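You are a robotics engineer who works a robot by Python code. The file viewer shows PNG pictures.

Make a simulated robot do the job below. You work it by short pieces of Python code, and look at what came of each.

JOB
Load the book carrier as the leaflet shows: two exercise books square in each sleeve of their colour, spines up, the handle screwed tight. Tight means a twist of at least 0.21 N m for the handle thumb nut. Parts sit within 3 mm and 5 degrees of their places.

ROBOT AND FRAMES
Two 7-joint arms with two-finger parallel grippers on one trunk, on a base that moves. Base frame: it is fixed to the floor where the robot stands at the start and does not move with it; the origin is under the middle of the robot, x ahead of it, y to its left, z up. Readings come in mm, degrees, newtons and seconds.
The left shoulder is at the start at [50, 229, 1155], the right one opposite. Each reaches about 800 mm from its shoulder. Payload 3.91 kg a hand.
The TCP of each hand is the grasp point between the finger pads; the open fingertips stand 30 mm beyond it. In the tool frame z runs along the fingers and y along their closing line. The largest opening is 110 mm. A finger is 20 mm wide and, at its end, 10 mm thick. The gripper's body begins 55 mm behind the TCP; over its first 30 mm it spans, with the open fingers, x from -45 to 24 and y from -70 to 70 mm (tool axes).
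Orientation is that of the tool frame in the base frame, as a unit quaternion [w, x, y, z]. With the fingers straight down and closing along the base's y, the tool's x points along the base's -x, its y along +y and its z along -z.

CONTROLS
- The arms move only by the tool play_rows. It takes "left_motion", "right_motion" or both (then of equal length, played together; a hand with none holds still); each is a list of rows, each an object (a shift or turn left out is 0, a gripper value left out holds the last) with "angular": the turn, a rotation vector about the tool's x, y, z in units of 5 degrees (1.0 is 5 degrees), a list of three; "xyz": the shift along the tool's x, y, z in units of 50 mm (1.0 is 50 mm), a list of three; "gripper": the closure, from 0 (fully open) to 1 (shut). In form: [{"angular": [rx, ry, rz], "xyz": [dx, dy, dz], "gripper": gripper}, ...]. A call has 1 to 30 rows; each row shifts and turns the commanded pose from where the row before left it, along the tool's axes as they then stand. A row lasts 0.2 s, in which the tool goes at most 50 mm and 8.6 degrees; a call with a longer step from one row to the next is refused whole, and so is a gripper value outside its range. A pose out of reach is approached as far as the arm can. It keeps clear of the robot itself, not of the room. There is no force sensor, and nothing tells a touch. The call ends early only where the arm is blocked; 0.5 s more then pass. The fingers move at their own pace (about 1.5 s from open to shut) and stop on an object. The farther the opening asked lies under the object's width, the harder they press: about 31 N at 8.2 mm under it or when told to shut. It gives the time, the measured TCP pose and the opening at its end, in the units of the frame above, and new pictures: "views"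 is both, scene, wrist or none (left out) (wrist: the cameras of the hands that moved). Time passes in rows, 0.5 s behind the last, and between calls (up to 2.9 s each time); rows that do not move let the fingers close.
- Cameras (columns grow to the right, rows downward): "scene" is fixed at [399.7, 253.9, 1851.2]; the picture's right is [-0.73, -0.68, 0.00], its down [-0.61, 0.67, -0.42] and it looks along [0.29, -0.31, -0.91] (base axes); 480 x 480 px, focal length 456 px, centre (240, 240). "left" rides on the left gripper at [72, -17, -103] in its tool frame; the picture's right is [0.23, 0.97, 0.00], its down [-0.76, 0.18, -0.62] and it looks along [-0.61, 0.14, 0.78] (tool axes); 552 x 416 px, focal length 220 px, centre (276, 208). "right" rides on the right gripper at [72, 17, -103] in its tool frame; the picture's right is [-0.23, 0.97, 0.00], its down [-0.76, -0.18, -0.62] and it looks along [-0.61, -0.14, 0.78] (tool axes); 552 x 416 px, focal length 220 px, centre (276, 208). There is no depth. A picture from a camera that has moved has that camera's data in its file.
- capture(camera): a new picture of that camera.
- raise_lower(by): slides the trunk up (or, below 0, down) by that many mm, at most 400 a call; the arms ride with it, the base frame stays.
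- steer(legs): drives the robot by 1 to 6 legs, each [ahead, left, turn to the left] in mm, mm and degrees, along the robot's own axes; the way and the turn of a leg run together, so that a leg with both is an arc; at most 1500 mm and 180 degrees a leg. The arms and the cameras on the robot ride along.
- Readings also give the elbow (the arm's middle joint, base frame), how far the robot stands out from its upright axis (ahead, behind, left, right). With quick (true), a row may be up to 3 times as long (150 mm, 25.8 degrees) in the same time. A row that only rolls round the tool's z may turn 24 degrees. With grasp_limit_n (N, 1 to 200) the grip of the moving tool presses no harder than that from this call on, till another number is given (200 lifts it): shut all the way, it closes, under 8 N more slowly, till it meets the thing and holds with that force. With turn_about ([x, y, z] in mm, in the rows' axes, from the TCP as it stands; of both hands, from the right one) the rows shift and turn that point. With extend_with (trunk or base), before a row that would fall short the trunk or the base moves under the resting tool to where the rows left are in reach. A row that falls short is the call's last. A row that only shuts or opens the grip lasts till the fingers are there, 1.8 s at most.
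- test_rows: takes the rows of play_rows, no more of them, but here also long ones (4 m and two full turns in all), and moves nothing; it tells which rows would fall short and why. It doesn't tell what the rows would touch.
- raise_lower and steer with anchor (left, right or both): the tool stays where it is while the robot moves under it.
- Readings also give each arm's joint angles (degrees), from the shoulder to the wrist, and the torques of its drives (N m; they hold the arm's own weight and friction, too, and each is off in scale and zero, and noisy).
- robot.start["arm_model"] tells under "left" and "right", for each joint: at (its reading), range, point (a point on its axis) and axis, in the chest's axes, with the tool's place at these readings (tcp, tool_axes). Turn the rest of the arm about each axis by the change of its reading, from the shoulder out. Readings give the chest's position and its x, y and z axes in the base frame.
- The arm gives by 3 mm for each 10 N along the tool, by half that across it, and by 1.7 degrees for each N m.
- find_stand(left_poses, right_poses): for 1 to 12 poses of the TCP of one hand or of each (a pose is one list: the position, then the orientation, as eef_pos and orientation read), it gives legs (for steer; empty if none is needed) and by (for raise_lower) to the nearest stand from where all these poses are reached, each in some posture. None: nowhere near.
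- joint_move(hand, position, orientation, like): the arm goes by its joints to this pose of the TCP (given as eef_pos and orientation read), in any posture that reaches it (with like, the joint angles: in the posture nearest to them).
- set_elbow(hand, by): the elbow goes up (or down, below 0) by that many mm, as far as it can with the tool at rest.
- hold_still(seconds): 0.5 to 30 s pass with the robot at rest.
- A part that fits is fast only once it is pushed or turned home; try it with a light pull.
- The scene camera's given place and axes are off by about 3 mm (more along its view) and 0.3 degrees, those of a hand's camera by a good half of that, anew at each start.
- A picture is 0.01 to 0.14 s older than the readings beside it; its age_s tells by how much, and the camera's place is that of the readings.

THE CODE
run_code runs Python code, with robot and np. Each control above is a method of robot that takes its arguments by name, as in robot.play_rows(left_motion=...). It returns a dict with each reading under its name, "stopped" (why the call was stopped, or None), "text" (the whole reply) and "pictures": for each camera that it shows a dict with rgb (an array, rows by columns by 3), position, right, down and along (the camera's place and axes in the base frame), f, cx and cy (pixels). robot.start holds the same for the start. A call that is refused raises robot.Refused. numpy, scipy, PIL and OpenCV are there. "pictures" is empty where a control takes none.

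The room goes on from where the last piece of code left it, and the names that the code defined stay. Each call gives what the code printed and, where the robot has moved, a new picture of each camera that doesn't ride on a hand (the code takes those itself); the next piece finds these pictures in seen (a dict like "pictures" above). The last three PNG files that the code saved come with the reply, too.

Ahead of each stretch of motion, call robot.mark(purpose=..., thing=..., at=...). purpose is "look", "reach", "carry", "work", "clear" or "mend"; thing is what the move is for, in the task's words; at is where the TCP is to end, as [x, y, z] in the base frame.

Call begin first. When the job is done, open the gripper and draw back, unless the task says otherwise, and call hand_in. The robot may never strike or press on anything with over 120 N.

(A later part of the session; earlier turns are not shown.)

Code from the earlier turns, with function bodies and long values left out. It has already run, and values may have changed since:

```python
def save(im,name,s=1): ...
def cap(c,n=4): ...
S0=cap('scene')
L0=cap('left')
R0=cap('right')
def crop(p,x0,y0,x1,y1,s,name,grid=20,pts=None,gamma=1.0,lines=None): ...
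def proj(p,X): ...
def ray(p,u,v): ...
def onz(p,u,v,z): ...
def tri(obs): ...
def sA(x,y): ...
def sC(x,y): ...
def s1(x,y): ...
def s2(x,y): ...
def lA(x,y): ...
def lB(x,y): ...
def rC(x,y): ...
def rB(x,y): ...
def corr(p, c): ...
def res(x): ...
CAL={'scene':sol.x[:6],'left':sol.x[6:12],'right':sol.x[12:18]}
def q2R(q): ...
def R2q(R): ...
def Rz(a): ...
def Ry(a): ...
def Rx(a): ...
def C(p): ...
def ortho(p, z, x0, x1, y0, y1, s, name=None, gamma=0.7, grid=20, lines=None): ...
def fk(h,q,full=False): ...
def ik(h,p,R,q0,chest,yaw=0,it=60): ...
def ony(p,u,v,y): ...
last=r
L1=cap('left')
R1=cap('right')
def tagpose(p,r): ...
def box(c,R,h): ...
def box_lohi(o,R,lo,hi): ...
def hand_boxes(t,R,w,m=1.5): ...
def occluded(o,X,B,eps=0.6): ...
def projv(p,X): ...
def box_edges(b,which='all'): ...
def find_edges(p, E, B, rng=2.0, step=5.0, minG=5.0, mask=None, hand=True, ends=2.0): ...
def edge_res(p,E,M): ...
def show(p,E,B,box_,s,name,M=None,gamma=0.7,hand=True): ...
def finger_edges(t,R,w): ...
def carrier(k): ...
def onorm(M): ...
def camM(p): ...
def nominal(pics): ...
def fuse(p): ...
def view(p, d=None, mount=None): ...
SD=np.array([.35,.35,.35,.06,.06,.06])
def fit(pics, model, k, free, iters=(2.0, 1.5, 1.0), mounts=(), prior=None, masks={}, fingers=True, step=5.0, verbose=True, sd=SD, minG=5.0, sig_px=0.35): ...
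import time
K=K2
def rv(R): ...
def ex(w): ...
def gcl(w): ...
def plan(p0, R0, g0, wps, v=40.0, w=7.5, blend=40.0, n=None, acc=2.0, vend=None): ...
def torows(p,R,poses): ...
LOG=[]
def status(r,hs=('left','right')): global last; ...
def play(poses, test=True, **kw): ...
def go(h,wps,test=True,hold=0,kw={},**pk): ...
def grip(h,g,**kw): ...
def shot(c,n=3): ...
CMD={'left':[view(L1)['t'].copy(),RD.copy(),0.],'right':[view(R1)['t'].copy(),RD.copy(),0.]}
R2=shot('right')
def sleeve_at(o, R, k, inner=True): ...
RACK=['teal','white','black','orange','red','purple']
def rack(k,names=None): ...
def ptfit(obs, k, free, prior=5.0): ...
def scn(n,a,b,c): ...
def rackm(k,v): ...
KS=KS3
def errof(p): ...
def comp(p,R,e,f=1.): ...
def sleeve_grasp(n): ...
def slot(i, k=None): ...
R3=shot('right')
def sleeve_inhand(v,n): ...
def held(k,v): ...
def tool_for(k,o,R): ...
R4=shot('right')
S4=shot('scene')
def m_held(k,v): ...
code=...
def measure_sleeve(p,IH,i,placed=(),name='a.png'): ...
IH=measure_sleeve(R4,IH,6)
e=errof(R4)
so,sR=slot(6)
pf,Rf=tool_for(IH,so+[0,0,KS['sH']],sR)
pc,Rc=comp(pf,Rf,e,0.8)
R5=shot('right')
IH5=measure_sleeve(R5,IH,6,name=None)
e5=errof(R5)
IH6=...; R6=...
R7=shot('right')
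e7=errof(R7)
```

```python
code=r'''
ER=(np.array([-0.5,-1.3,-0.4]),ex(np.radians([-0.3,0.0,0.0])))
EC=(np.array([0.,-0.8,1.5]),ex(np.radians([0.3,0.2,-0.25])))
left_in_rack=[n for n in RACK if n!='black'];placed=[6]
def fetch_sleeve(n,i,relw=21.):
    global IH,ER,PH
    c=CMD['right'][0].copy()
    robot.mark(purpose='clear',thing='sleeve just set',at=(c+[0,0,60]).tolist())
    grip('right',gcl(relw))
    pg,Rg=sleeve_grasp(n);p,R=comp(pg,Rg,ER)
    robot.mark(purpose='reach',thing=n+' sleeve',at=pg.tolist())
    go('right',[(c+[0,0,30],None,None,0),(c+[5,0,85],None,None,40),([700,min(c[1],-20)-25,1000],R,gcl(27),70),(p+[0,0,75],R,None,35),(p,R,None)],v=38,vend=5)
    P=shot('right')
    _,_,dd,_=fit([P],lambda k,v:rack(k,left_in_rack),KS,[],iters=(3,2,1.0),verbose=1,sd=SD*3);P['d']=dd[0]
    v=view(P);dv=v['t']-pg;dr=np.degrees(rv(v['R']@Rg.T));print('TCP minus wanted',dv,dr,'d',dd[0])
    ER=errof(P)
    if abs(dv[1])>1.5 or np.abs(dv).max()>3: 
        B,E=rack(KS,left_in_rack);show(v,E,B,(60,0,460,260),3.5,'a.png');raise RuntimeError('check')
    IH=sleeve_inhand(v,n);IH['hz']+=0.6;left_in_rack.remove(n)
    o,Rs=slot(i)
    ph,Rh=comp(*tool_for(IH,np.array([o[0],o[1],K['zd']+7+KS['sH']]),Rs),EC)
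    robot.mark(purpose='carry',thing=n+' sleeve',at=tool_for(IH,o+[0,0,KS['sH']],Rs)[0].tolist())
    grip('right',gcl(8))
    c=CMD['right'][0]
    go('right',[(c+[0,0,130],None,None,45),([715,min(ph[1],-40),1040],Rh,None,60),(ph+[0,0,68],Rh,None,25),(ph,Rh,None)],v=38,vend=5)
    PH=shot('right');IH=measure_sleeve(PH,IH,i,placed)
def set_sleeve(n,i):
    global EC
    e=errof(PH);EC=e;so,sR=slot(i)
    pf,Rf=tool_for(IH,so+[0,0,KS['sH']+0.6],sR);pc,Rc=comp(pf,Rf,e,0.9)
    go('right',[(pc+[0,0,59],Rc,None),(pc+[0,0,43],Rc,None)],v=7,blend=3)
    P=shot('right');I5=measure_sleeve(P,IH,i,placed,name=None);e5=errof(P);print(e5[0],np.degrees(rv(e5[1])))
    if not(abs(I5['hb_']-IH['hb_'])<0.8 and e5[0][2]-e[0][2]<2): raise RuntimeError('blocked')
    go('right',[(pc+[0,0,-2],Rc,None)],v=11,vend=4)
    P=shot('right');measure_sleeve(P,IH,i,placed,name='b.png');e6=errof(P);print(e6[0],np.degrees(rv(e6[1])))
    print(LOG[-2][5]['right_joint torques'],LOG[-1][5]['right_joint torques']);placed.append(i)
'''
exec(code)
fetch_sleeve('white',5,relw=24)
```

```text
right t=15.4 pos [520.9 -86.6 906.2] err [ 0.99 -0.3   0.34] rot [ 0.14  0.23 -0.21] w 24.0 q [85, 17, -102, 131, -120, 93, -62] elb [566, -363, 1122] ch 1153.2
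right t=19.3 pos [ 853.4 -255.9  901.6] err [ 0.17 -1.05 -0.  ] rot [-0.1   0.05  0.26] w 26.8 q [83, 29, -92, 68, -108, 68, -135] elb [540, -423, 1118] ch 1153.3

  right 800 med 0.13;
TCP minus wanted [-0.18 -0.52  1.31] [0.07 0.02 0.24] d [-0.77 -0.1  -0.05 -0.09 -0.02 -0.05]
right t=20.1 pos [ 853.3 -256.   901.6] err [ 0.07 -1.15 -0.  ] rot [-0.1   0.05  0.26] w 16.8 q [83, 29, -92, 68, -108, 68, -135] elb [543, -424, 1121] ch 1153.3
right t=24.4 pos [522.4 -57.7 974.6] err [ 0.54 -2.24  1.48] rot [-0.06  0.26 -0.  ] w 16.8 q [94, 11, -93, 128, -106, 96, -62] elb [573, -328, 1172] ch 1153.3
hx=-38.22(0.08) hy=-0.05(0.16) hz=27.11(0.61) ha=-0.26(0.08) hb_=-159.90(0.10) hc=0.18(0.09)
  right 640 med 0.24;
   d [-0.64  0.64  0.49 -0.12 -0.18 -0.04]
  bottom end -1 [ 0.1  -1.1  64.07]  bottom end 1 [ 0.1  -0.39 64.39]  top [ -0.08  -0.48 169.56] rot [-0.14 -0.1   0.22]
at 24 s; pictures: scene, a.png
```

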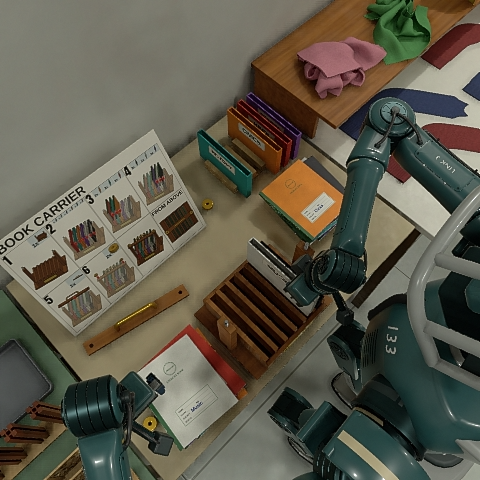

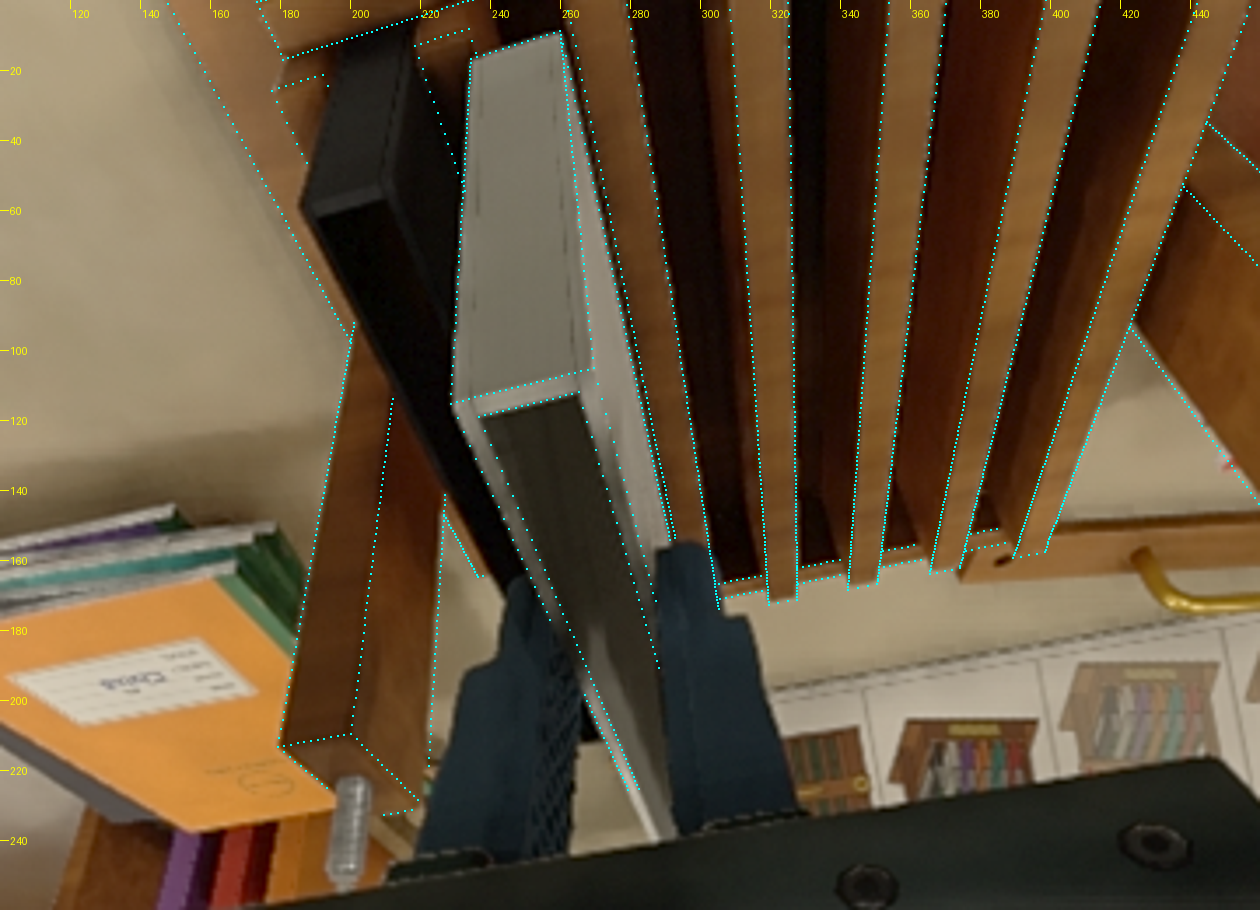

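```python
set_sleeve('white',5)
```

```text
right t=25.8 pos [523.2 -55.1 953.3] err [ 1.21 -0.12  0.57] rot [-0.19  0.17  0.21] w 16.8 q [92, 11, -96, 127, -109, 94, -62] elb [570, -328, 1162] ch 1153.3
hx=-38.27(0.08) hy=-0.14(0.16) hz=27.22(0.60) ha=-0.13(0.08) hb_=-159.92(0.10) hc=0.18(0.09)
  right 668 med 0.23;
   d [-0.18 -0.7   1.13  0.15 -0.01 -0.07]
  bottom end -1 [ 0.76 -0.13 43.56]  bottom end 1 [ 0.76  0.24 43.09]  top [  1.02   0.13 148.65] rot [-0.04  0.14  0.11]
[ 1.   -1.19  1.42] [-0.05  0.16  0.19]
right t=27.7 pos [514.8 -56.5 917.7] err [-7.19 -1.52  9.97] rot [-0.12  0.06  0.46] w 17.4 q [88, 10, -101, 127, -116, 92, -60] elb [575, -323, 1138] ch 1153.5
hx=-38.99(0.35) hy=-0.18(0.19) hz=27.99(0.84) ha=-0.03(0.17) hb_=-161.54(0.57) hc=0.13(0.14)
  right 509 med 0.33;
   d [-0.68  1.47  1.12  0.02  0.35 -0.17]
  bottom end -1 [-4.99  0.21  4.58]  bottom end 1 [-5.03  1.09  8.69]  top [ -7.31   1.13 111.94] rot [-0.26 -1.25  0.27]
[-8.18  0.11 10.37] [-0.16  0.39  0.33]
[10.45, 1.26, 5.15, 0.23, -0.43, 0.31, -0.04] [7.43, 2.75, -0.31, -4.59, -1.55, 0.09, 0.04]
at 28 s; pictures: scene, b.png
```

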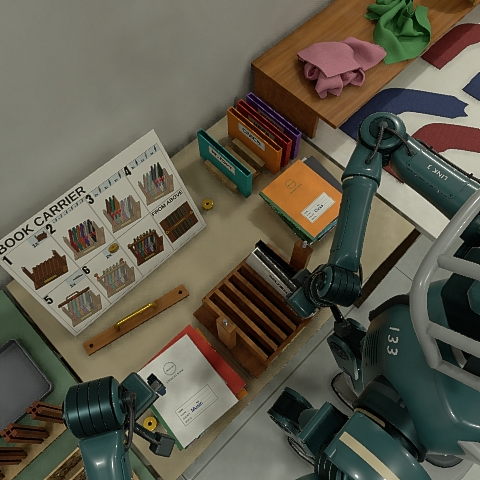

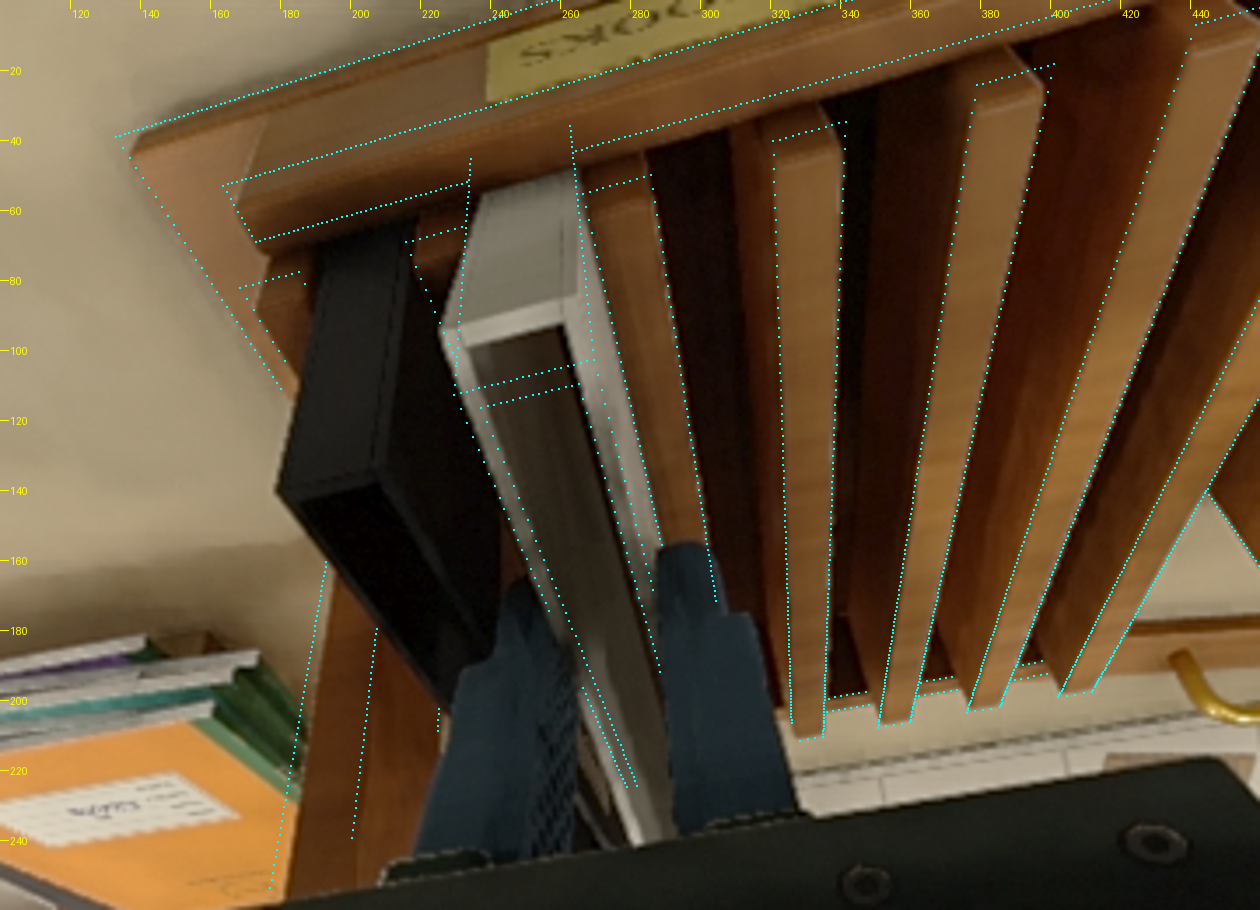

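```python
placed.remove(5)
R8=shot('right');S8=shot('scene')
crop(S8,190,215,350,385,8,'a.png',grid=10,gamma=0.7)
S8['mask']=lambda q:(q[0]>285 and q[1]>255 and q[1]<325) or (q[0]>240 and q[0]-q[1]>-22)
K8,_,_,Ms=fit([S8],lambda k,v:carrier(k),K,['x','y','yaw'],iters=(3,2,1.2))
print(K['x'],K['y'],K['yaw'])
best=None
def m(k,v):
    B,E=carrier(k)
    o,R=slot(6,k);B+=sleeve_at(o+[0,0,KS['sH']],R,dict(KS,sW=KS['sW']+1.5))[0]
    b,e=sleeve_at(*held(k,v if v['cam']=='right' else view(R8)),KS);return B+b,E+e
def cornerH(a,b,c): return lambda k:(lambda o,R:o+R@np.array([a*KS['sL']/2,b*KS['sW']/2,-c*KS['sH']]))(*held(k,view(R8)))
show(view(S8),*m({**K8,**IH},view(S8))[::-1],(190,215,350,385),8,'b.png');
```

```text
x=572.92(0.20) y=-11.86(0.13) yaw=-1.62(0.12)
  scene 209 med 0.09;
568.9351808639773 -11.703227784136807 -2.1718014454682235
at 28 s; pictures: a.png, b.png
```

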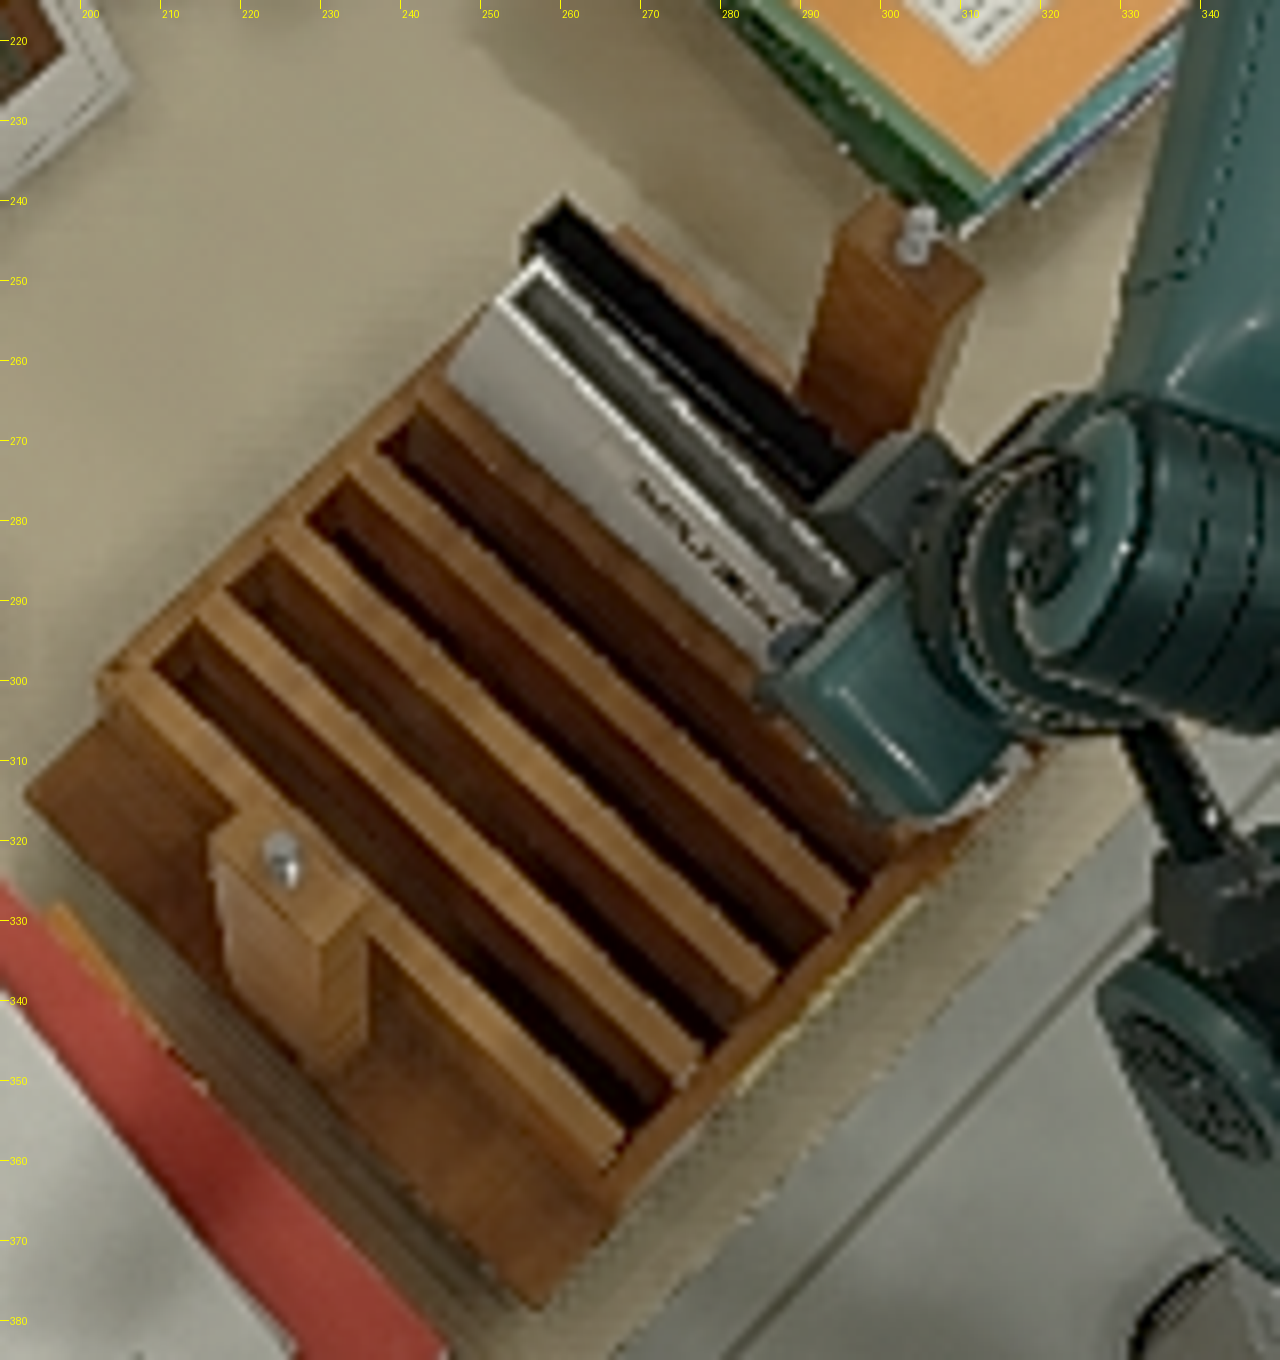

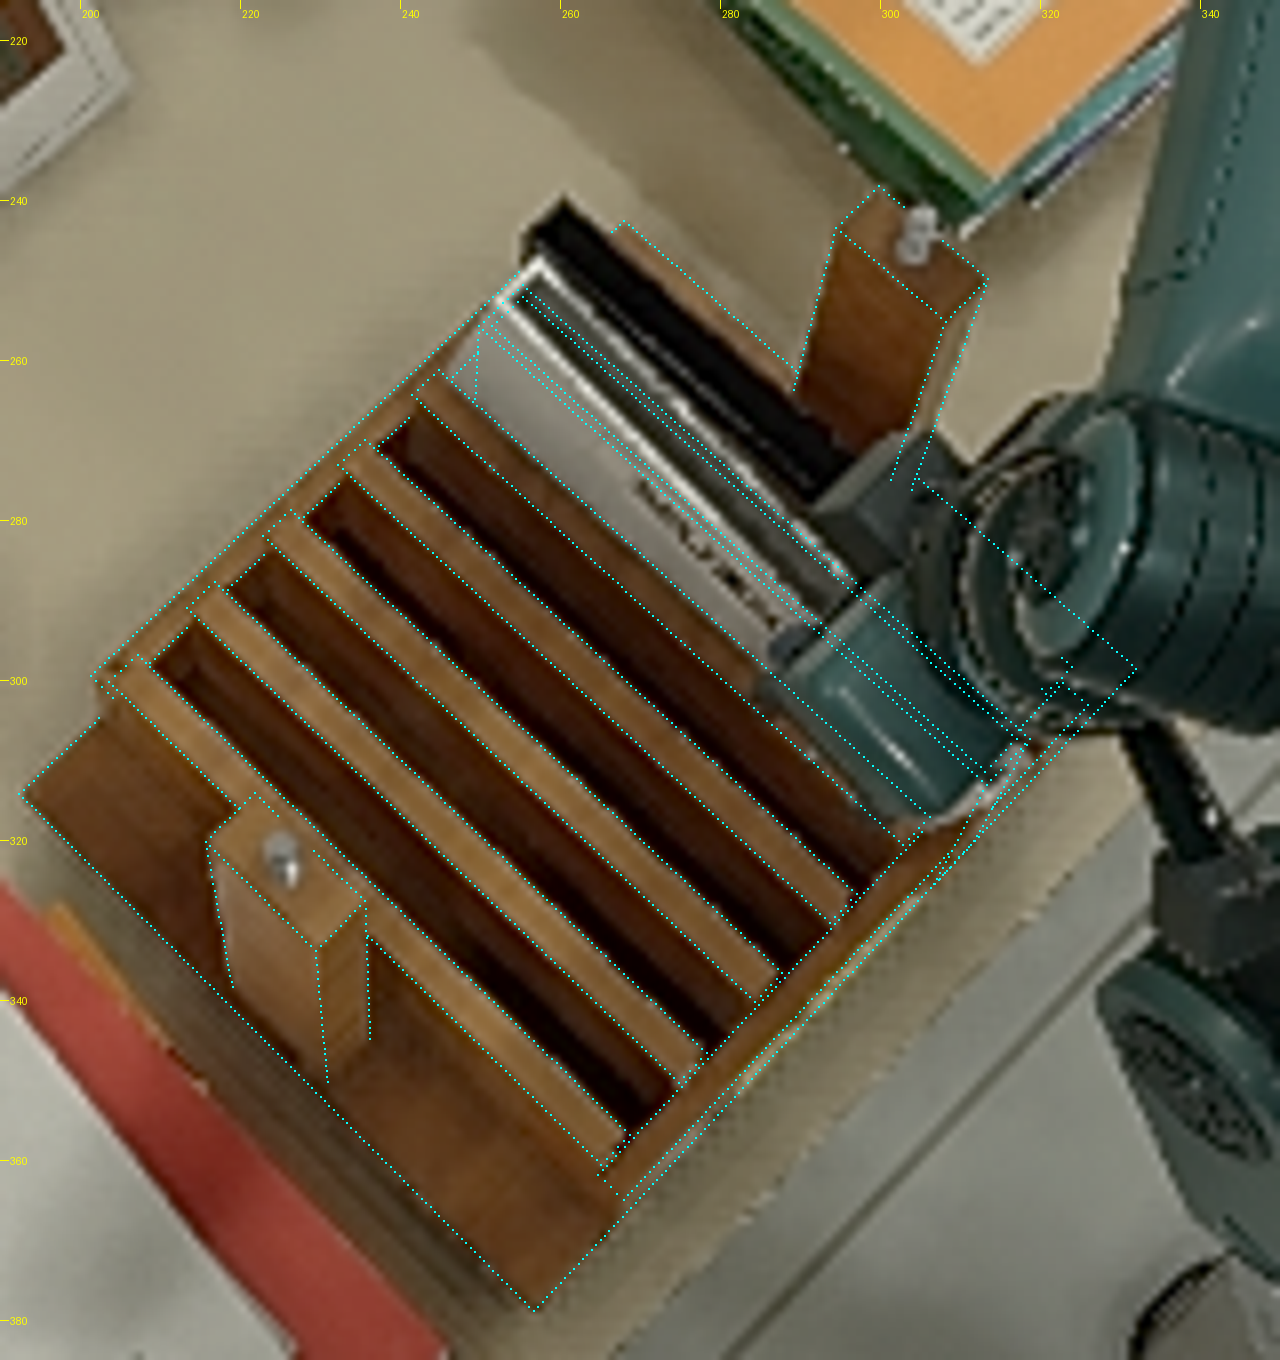

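```python
V8=view(R8);Sv=view(S8)
obs=[(V8,225.7,93.7,cornerH(-1,-1,0)),(V8,264.9,84.9,cornerH(-1,1,0)),(Sv,190+494/8,215+301/8,cornerH(1,1,0)),(Sv,190+541/8,215+256/8,cornerH(1,-1,0))]
I8=ptfit(obs,dict(IH,hb_=IH['hb_']-11),['hx','hz','hb_'],prior=20)
kk,_,dd,Ms=fit([R8],m,{**K8,**I8},list(IH),iters=(3,2,1.0),verbose=2,sd=SD*2.5,prior={'hy':(0,.3),'ha':(0,.3),'hc':(0,.3),'hb_':(I8['hb_'],1)},minG=3.)
R8['d']=dd[0];I8={n:kk[n] for n in IH}
B,E=m(kk,view(R8));show(view(R8),E,B,(100,0,460,260),3.5,'a.png');show(Sv,E,B,(230,225,330,325),12,'b.png')
o,R=held(I8,view(R8));so,sR=slot(5,K8)
for a in(-1,1):print('  bottom end',a,sR.T@(o+R@np.array([a*KS['sL']/2,0,-KS['sH']])-so))
print(np.degrees(rv(sR.T@R)))
# lengths, from the earlier pictures
def mm(k,v):
    B,E=carrier(k)
    if v['tag'] in('S4','R4'):
        b,e=sleeve_at(*held(k,view(R4) if v['tag']=='S4' else v),k,inner=v['cam']!='scene');B+=b;E+=e
    if v['tag']=='R6':
        b,e=sleeve_at(*held(k,v),k);B+=b;E+=e
    if v['tag'] in('S0','R2','R3','L1'):
        b,e=rackm(k,v)
        if v['tag']=='S0': e=e+[x for x in rack(dict(k,se=0,sw=0))[1][:12] if min(x[0][2],x[1][2])>k['zs']-1][:1]
        B+=b;E+=e
    return B,E
for n in ['S0','S4','R0','R1','R2','R3','R4','R6','L0','L1']:globals()[n]['tag']=n
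S4['mask']=lambda q:(q[0]>293 and 243<q[1]<300)
kall={**K,**KS,**IH6}
fr=list(K)+['sL','sW','sH','sw','se','zs']+[n+s for n in RACK for s in 'xy']+['hx','hz','hb_']
t0=time.time()
PL=[S0,S4,L0,L1,R0,R1,R2,R3,R4,R6]
kall2,cc,dd,Ms=fit(PL,mm,kall,fr,mounts=['scene','left','right'],iters=(1.3,1.0),verbose=2,prior={'fw':(0,0.5)},step=8)
print(time.time()-t0)
```

```text
{'hx': np.float64(-36.23), 'hz': np.float64(15.07), 'hb_': np.float64(-171.57)} rms px 0.8274771284035335
hx=-36.26(0.12) hy=-0.04(0.19) hz=15.55(0.77) ha=-0.10(0.22) hb_=-171.77(0.31) hc=-0.14(0.13)
  right 618 med 0.26;
   d [ 0.29  0.62  1.33  0.1   0.04 -0.11]
  bottom end -1 [-88.34   0.2    0.77]
  bottom end 1 [96.38  0.47 39.3 ]
[ -0.2  -11.78   0.06]
x=568.74(0.39) y=-11.94(0.18) yaw=-2.06(0.04) pitch=30.87(0.03) dt=11.26(0.05) hl=96.27(0.12) hb=105.94(0.14) zb=793.17(0.64) zd=848.98(0.47) zw=834.13(0.49) pu=19.34(0.08) pv=8.66(0.08) sv=118.53(0.12) zp=955.49(0.48) bv=131.68(0.21) fw=1.67(0.32) sL=189.26(0.43) sW=17.74(0.05) sH=105.06(0.31) sw=2.48(0.03) se=2.62(0.05) zs=890.43(0.43) tealx=900.38(0.51) tealy=-222.46(0.24) whitex=898.20(0.51) whitey=-258.37(0.24) blackx=896.07(0.51) blacky=-294.35(0.26) orangex=893.98(0.51) orangey=-330.30(0.29) redx=891.86(0.51) redy=-366.14(0.34) purplex=889.79(0.51) purpley=-401.90(0.41) hx=-39.77(0.32) hz=26.86(0.49) hb_=-159.76(0.16)
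scene [ 1.08  0.91 -3.97 -0.3  -0.18 -0.34] [1.62 1.6  1.06 0.08 0.08 0.05]
left [ 0.    0.42 -1.7   0.02 -0.1  -0.  ] [0.17 0.21 0.45 0.06 0.06 0.05]
right [ 0.08 -0.38  0.45 -0.09  0.12 -0.04] [0.11 0.16 0.46 0.04 0.04 0.03]
  scene 266 med 0.1;  scene 202 med 0.12;  left 286 med 0.21;  left 386 med 0.18;  right 213 med 0.24;  right 300 med 0.21;  right 573 med 0.12;  right 547 med 0.12;  right 377 med 0.2;  right 390 med 0.25;
   d [-0.25 -0.2   0.08 -0.01  0.01 -0.04]
   d [ 0.08 -0.21 -0.03 -0.02 -0.    0.05]
   d [ 0.13  0.04  0.05 -0.   -0.01 -0.02]
   d [ 0.19 -0.02 -0.36  0.01 -0.03 -0.01]
   d [-0.07  0.03  0.08  0.02  0.02 -0.03]
   d [-0.05 -0.31  0.01 -0.04  0.01  0.1 ]
   d [-0.16  0.08  0.6   0.04 -0.03  0.02]
   d [-0.03 -0.14 -0.23 -0.03  0.04 -0.04]
33.39575004577637
at 28 s; pictures: a.png, b.png
```

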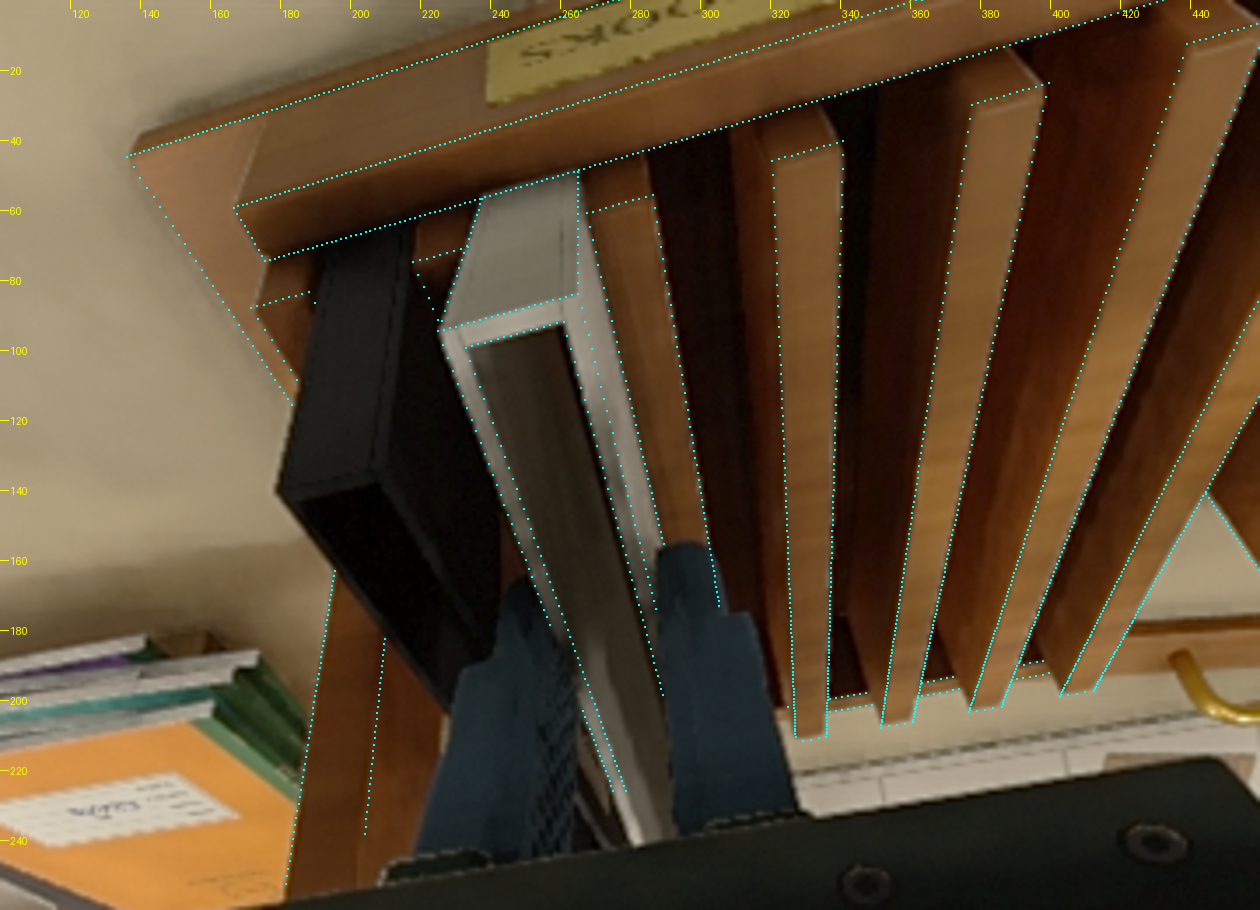

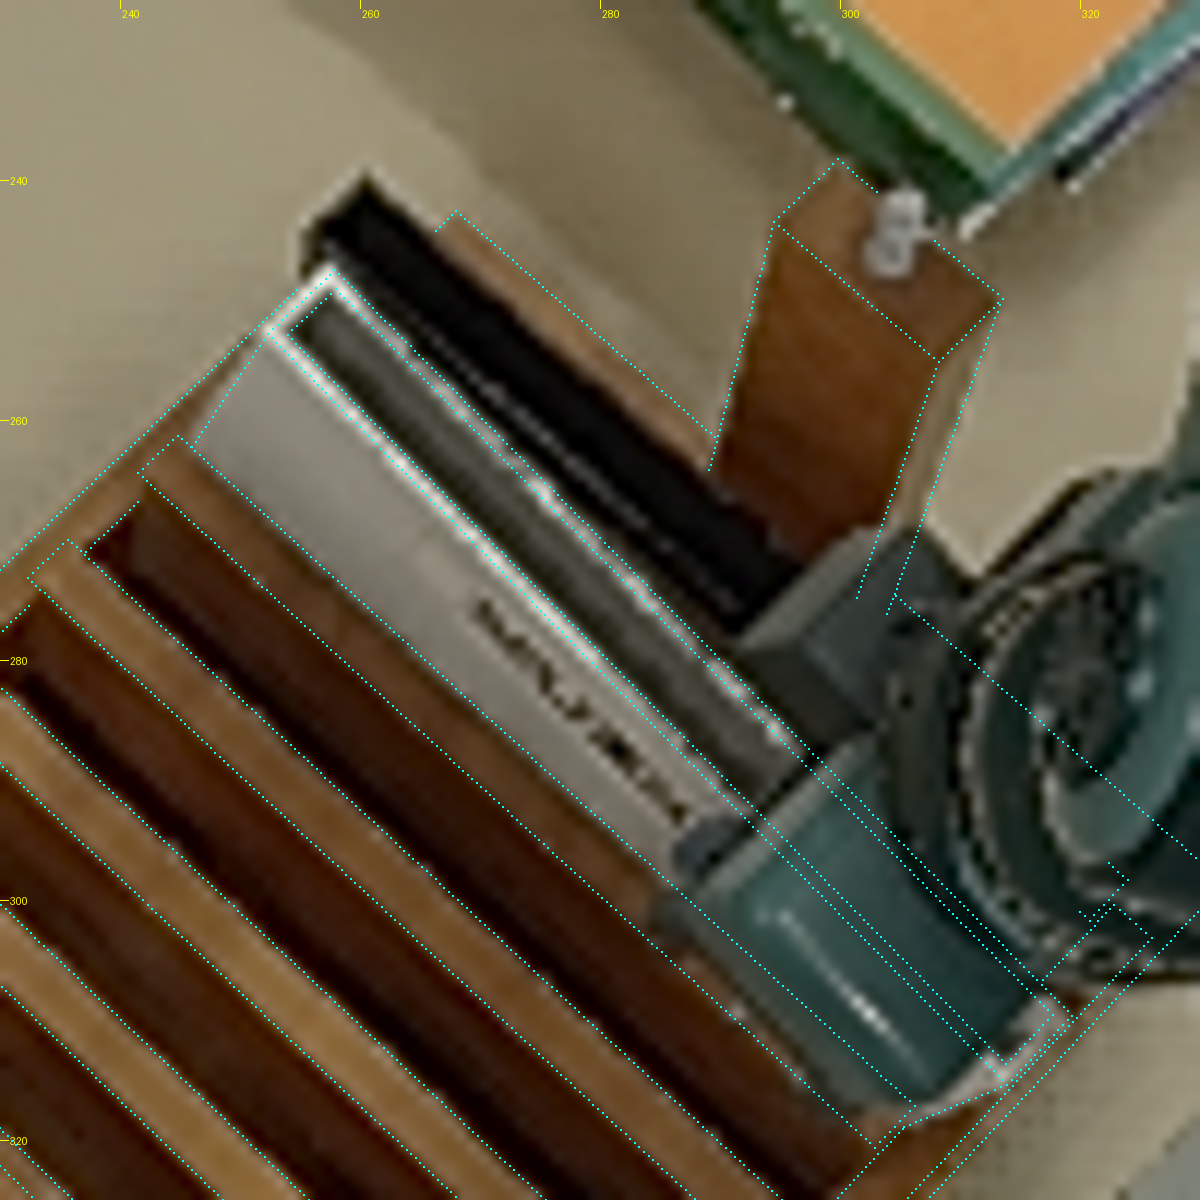

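```python
CAL.update(cc)
for p,d in zip([q for q in PL if q['cam']!='scene'],dd):p['d']=d
K={n:kall2[n] for n in K};KS={n:kall2[n] for n in KS};K0=dict(K)
K,_,_,_=fit([S8],lambda k,v:carrier(k),dict(K,x=K8['x'],y=K8['y'],yaw=K8['yaw']),['x','y','yaw'],iters=(1.5,1.0))
kk,_,dd,Ms=fit([R8],m,{**K,**I8},list(IH),iters=(1.5,1.0),verbose=2,sd=SD*2.5,prior={'hy':(0,.3),'ha':(0,.3),'hc':(0,.3),'hb_':(I8['hb_'],1)},minG=3.)
R8['d']=dd[0];IH={n:kk[n] for n in IH}
code=r'''
def spose(i,pitch,uc,zc,end):
    # sleeve pose (top centre) with its bottom corner 'end' displaced by uc along the slot and zc above the floor
    so,sR=slot(i);R=sR@Ry(pitch)
    c=so+sR@np.array([end*KS['sL']/2+uc,0,zc])
    return c-R@np.array([end*KS['sL']/2,0,-KS['sH']]),R
'''
exec(code)
e=(np.array([0.3,-0.8,1.0]),ex(np.radians([0,0.15,0.1])))
w=[comp(*tool_for(IH,*spose(5,a,u,z,1)),e)+(None,3) for a,u,z in [(-11.7,1.7,39.5),(-7,1.7,42),(-2,1.0,44.5)]]
for x in w:print(x[0])
robot.mark(purpose='mend',thing='white sleeve',at=w[-1][0].tolist())
go('right',w,v=8,w=1.8)
R9=shot('right');S9=shot('scene');S9['mask']=S8['mask']
K,_,_,_=fit([S9],lambda k,v:carrier(k),K,['x','y','yaw'],iters=(2,1.0))
IH=measure_sleeve(R9,IH,5,placed);e=errof(R9);print(e[0],np.degrees(rv(e[1])));print(last['right_joint torques'])
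```

```text
x=572.77(0.20) y=-12.05(0.13) yaw=-1.50(0.12)
  scene 209 med 0.1;
hx=-36.42(0.12) hy=0.00(0.19) hz=15.38(0.76) ha=-0.09(0.22) hb_=-171.68(0.31) hc=-0.13(0.13)
  right 609 med 0.22;
   d [ 0.61  0.4   1.13  0.02 -0.1  -0.01]
[514.16 -55.94 917.34]
[521.69 -56.14 932.12]
[530.08 -56.36 946.97]
right t=29.9 pos [531.2 -57.1 947.4] err [ 1.12 -0.74  0.43] rot [ 0.2  -0.09  0.26] w 17.1 q [90, 14, -94, 122, -102, 91, -70] elb [570, -348, 1152] ch 1153.1
x=572.73(0.20) y=-12.07(0.13) yaw=-1.52(0.12)
  scene 210 med 0.09;
hx=-36.39(0.08) hy=-0.05(0.16) hz=15.05(0.58) ha=-0.09(0.08) hb_=-171.77(0.08) hc=-0.12(0.09)
  right 701 med 0.18;
   d [ 0.17 -0.76  0.81  0.02 -0.08 -0.07]
  bottom end -1 [ 1.99 -0.36 38.13]  bottom end 1 [ 1.83  0.09 45.8 ]  top [ -2.35  -0.47 146.94] rot [ 0.18 -2.32  0.14]
[ 0.55 -1.36  1.27] [ 0.18 -0.09  0.23]
[10.82, 1.39, 5.52, 0.48, -0.28, 0.18, -0.05]
at 30 s; pictures: scene, a.png
```

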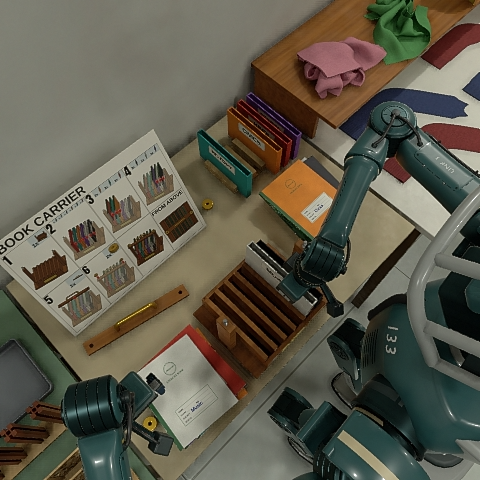

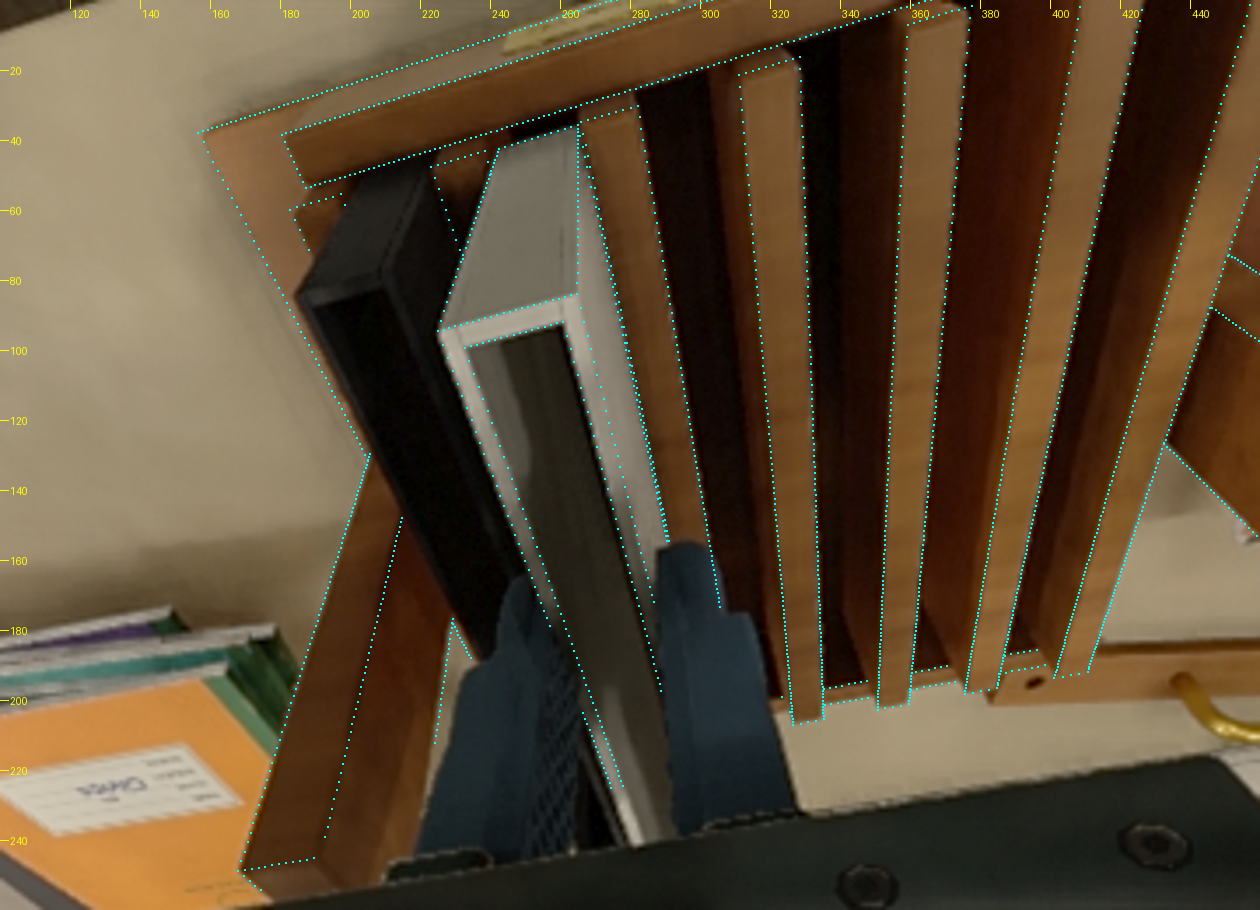

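```python
code=r'''
def finish_sleeve(i,e,first):
    global IH
    w=[comp(*tool_for(IH,*spose(i,a,u,z,1)),e)+(None,b) for a,u,z,b in first]
    go('right',w,v=5.5,w=1.2)
    P=shot('right');I5=measure_sleeve(P,IH,i,placed,name='a.png');e5=errof(P);print(e5[0],np.degrees(rv(e5[1])))
    if not(abs(I5['hb_']-IH['hb_'])<0.6 and e5[0][2]-e[0][2]<1.6): raise RuntimeError('blocked')
    e=((e[0]+e5[0])/2,ex((rv(e[1])+rv(e5[1]))/2))
    w=[comp(*tool_for(IH,*spose(i,a,u,z,1)),e)+(None,b) for a,u,z,b in [(0,0,20,4),(0,0,-1.5,0)]]
    go('right',w,v=9,w=1.2,vend=4)
    P=shot('right');measure_sleeve(P,IH,i,placed,name='b.png');e6=errof(P);print(e6[0],np.degrees(rv(e6[1])))
    print(LOG[-2][5]['right_joint torques'],LOG[-1][5]['right_joint torques']);placed.append(i)
'''
exec(code)
robot.mark(purpose='carry',thing='white sleeve',at=tool_for(IH,*spose(5,0,0,0,1))[0].tolist())
finish_sleeve(5,e,[(-2.2,-1.0,44.5,1),(-1.3,-0.8,34,0)])
```

```text
right t=31.0 pos [530.2 -57.2 937.5] err [ 0.77 -1.46 -0.1 ] rot [-0.04  0.26 -0.09] w 17.1 q [89, 14, -94, 122, -102, 90, -70] elb [572, -346, 1146] ch 1153.1
hx=-36.49(0.09) hy=-0.02(0.17) hz=14.87(0.65) ha=0.11(0.09) hb_=-172.05(0.21) hc=-0.20(0.10)
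  right 693 med 0.2;
   d [ 0.16  0.59  0.56  0.07 -0.16 -0.01]
  bottom end -1 [-0.45 -0.44 28.74]  bottom end 1 [-0.51 -1.15 33.5 ]  top [ -3.12  -0.12 136.15] rot [-0.36 -1.44 -0.22]
[ 0.54 -1.32  0.43] [ 0.03  0.05 -0.04]
right t=32.9 pos [533.5 -57.1 908. ] err [ 0.69 -1.24  2.44] rot [-0.15 -0.05 -0.11] w 17.1 q [86, 14, -98, 120, -106, 87, -72] elb [569, -349, 1128] ch 1153.1
hx=-36.44(0.11) hy=-0.04(0.18) hz=14.76(0.67) ha=-0.03(0.16) hb_=-171.94(0.27) hc=-0.13(0.11)
  right 650 med 0.23;
   d [ 0.05 -0.08  0.82  0.06 -0.07 -0.04]
  bottom end -1 [ 0.6  -0.42  0.6 ]  bottom end 1 [ 0.6  -1.03  1.41]  top [  0.15  -0.25 106.06] rot [-0.26 -0.24 -0.19]
[ 0.67 -1.45  3.01] [-0.1  -0.09 -0.09]
[10.94, 0.27, 5.44, 0.27, -0.13, 0.34, 0.04] [9.32, 0.65, 4.35, 0.78, 0.06, -0.06, -0.05]
at 33 s; pictures: scene, a.png, b.png
```

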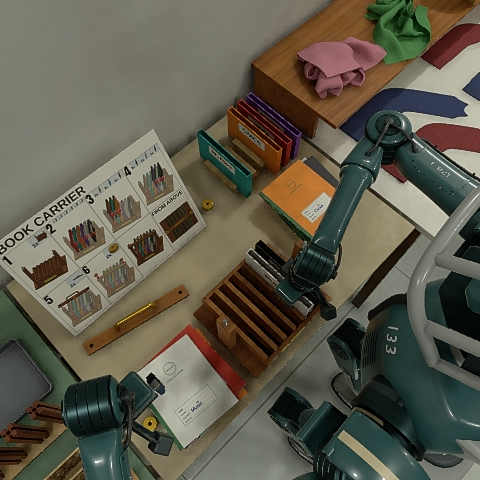

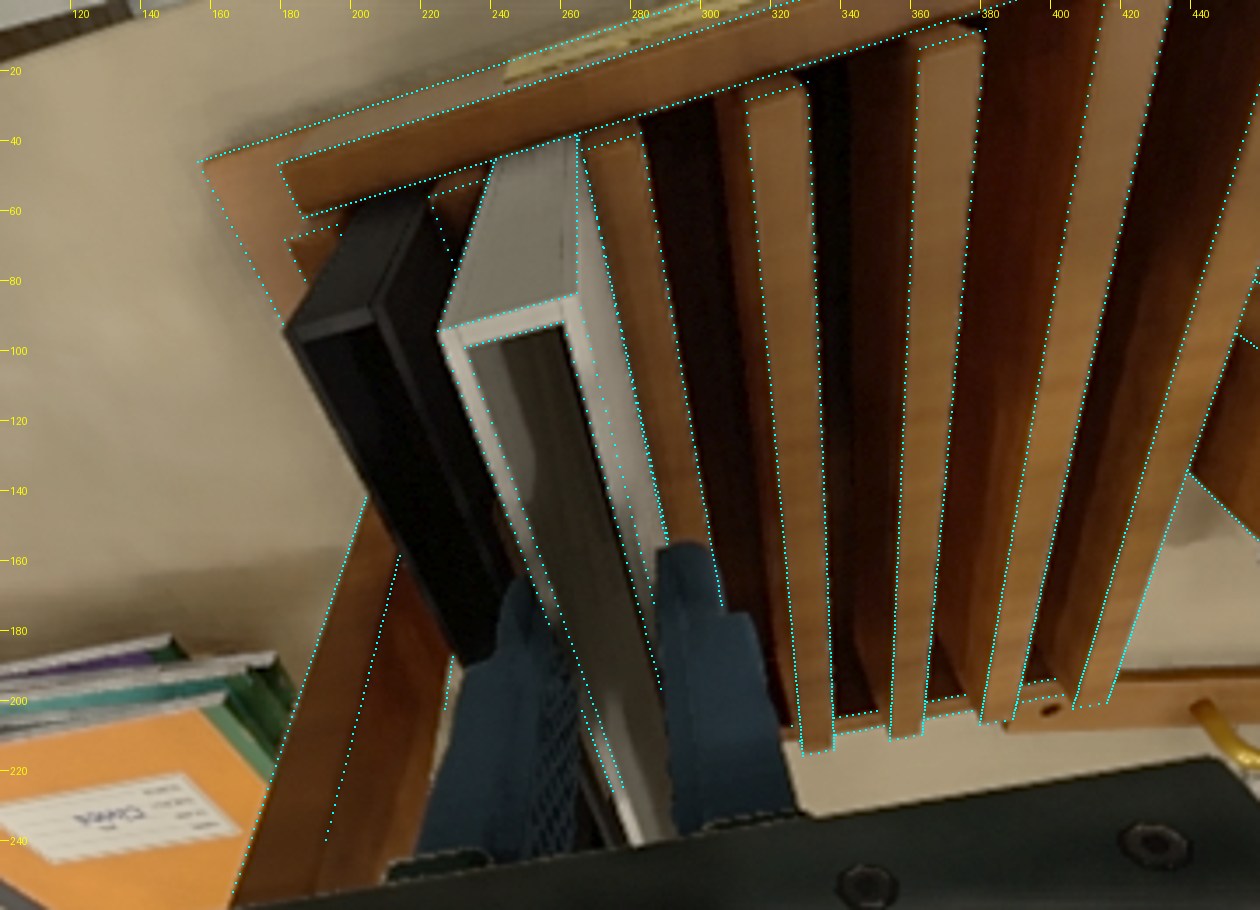

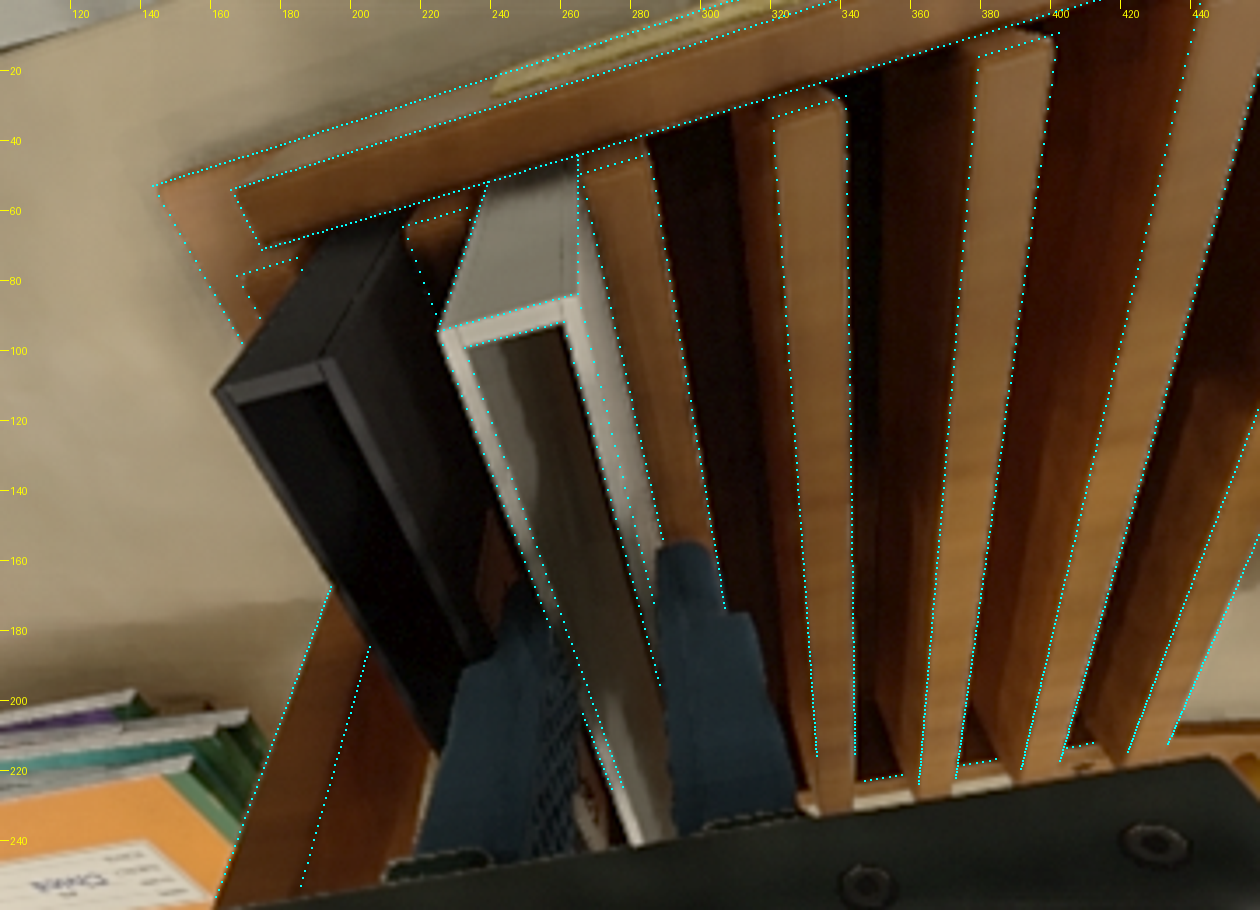

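```python
code=r'''
def placed_boxes(k,placed):
    B=[]
    for j in placed:
        o,R=slot(j,k);B+=sleeve_at(o+[0,0,KS['sH']+.6],R,dict(KS,sW=KS['sW']+2.5,sL=KS['sL']+3))[0]
    return B
def fetch_sleeve(n,i,relw=21.):
    global IH,ER,PH,K
    c=CMD['right'][0].copy()
    robot.mark(purpose='clear',thing='sleeve just set',at=(c+[0,0,60]).tolist())
    grip('right',gcl(relw))
    pg,Rg=sleeve_grasp(n);p,R=comp(pg,Rg,ER)
    robot.mark(purpose='reach',thing=n+' sleeve',at=pg.tolist())
    go('right',[(c+[0,0,30],None,None,0),(c+[5,0,85],None,None,40),([700,min(c[1],-20)-25,1000],R,gcl(27),70),(p+[0,0,75],R,None,35),(p,R,None)],v=38,vend=5)
    P=shot('right');S=shot('scene')
    K,_,_,_=fit([S],lambda k,v:(lambda B,E:(B+placed_boxes(k,placed),E))(*carrier(k)),K,['x','y','yaw'],iters=(2,1.0))
    _,_,dd,_=fit([P],lambda k,v:rack(k,left_in_rack),KS,[],iters=(3,2,1.0),verbose=1,sd=SD*3);P['d']=dd[0]
    v=view(P);dv=v['t']-pg;dr=np.degrees(rv(v['R']@Rg.T));print('TCP minus wanted',dv,dr,'d',dd[0])
    ER=errof(P)
    if abs(dv[1])>2 or np.abs(dv).max()>3: 
        B,E=rack(KS,left_in_rack);show(v,E,B,(60,0,460,260),3.5,'a.png');raise RuntimeError('check')
    IH=sleeve_inhand(v,n);IH['hz']+=0.6;left_in_rack.remove(n)
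    ph,Rh=comp(*tool_for(IH,*spose(i,-2,1.0,68.5,1)),EC)
    robot.mark(purpose='carry',thing=n+' sleeve',at=tool_for(IH,*spose(i,0,0,0,1))[0].tolist())
    grip('right',gcl(8))
    c=CMD['right'][0]
    go('right',[(c+[0,0,130],None,None,45),([715,min(ph[1],-40),1040],Rh,None,60),(ph+[0,0,68],Rh,None,25),(ph,Rh,None)],v=38,vend=5)
    PH=shot('right');IH=measure_sleeve(PH,IH,i,placed)
def set_sleeve(n,i):
    global EC
    e=errof(PH);EC=e;print(e[0],np.degrees(rv(e[1])))
    finish_sleeve(i,(e[0]*.9,ex(rv(e[1])*.8)),[(-2,1.0,65,1),(-2,1.0,45,1),(-2,-1.0,43,1),(-1.3,-0.8,34,0)])
'''
exec(code)
EC=(np.array([0.5,-1.3,1.2]),ex(np.radians([0.05,0.1,0.0])))
fetch_sleeve('purple',4)
```

```text
right t=33.4 pos [533.6 -57.8 905.4] err [ 0.79 -1.94 -0.16] rot [-0.04  0.06 -0.1 ] w 20.9 q [85, 14, -98, 120, -106, 87, -72] elb [568, -350, 1126] ch 1153.0
right t=38.1 pos [ 845.  -399.   900.3] err [-0.54 -1.49 -0.42] rot [0.13 0.06 0.19] w 26.4 q [82, 44, -91, 66, -102, 64, -151] elb [499, -490, 1125] ch 1156.8
x=572.65(0.14) y=-12.10(0.12) yaw=-1.57(0.08)
  scene 273 med 0.1;

  right 536 med 0.17;
TCP minus wanted [-0.12  0.28 -1.11] [ 0.21  0.17 -0.03] d [ 0.14 -0.13  0.11 -0.08  0.11  0.04]
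right t=38.7 pos [ 845.1 -399.   900.3] err [-0.44 -1.49 -0.42] rot [ 0.12 -0.05  0.19] w 17.2 q [82, 44, -91, 66, -102, 64, -151] elb [499, -490, 1125] ch 1156.8
right t=43.9 pos [523.5 -27.3 970.9] err [ 0.05 -2.39 -0.32] rot [0.2  0.12 0.2 ] w 16.9 q [96, 5, -95, 124, -106, 93, -60] elb [573, -299, 1181] ch 1151.4
hx=-39.02(0.10) hy=-0.02(0.17) hz=25.74(0.72) ha=0.09(0.08) hb_=-159.97(0.12) hc=-0.11(0.10)
  right 588 med 0.26;
   d [-0.67 -0.3  -0.06 -0.05 -0.19 -0.14]
  bottom end -1 [ 0.04 -1.79 60.83]  bottom end 1 [-0.07 -1.31 67.35]  top [ -3.64  -1.53 169.08] rot [-0.01 -1.97  0.14]
at 44 s; pictures: scene, a.png
```

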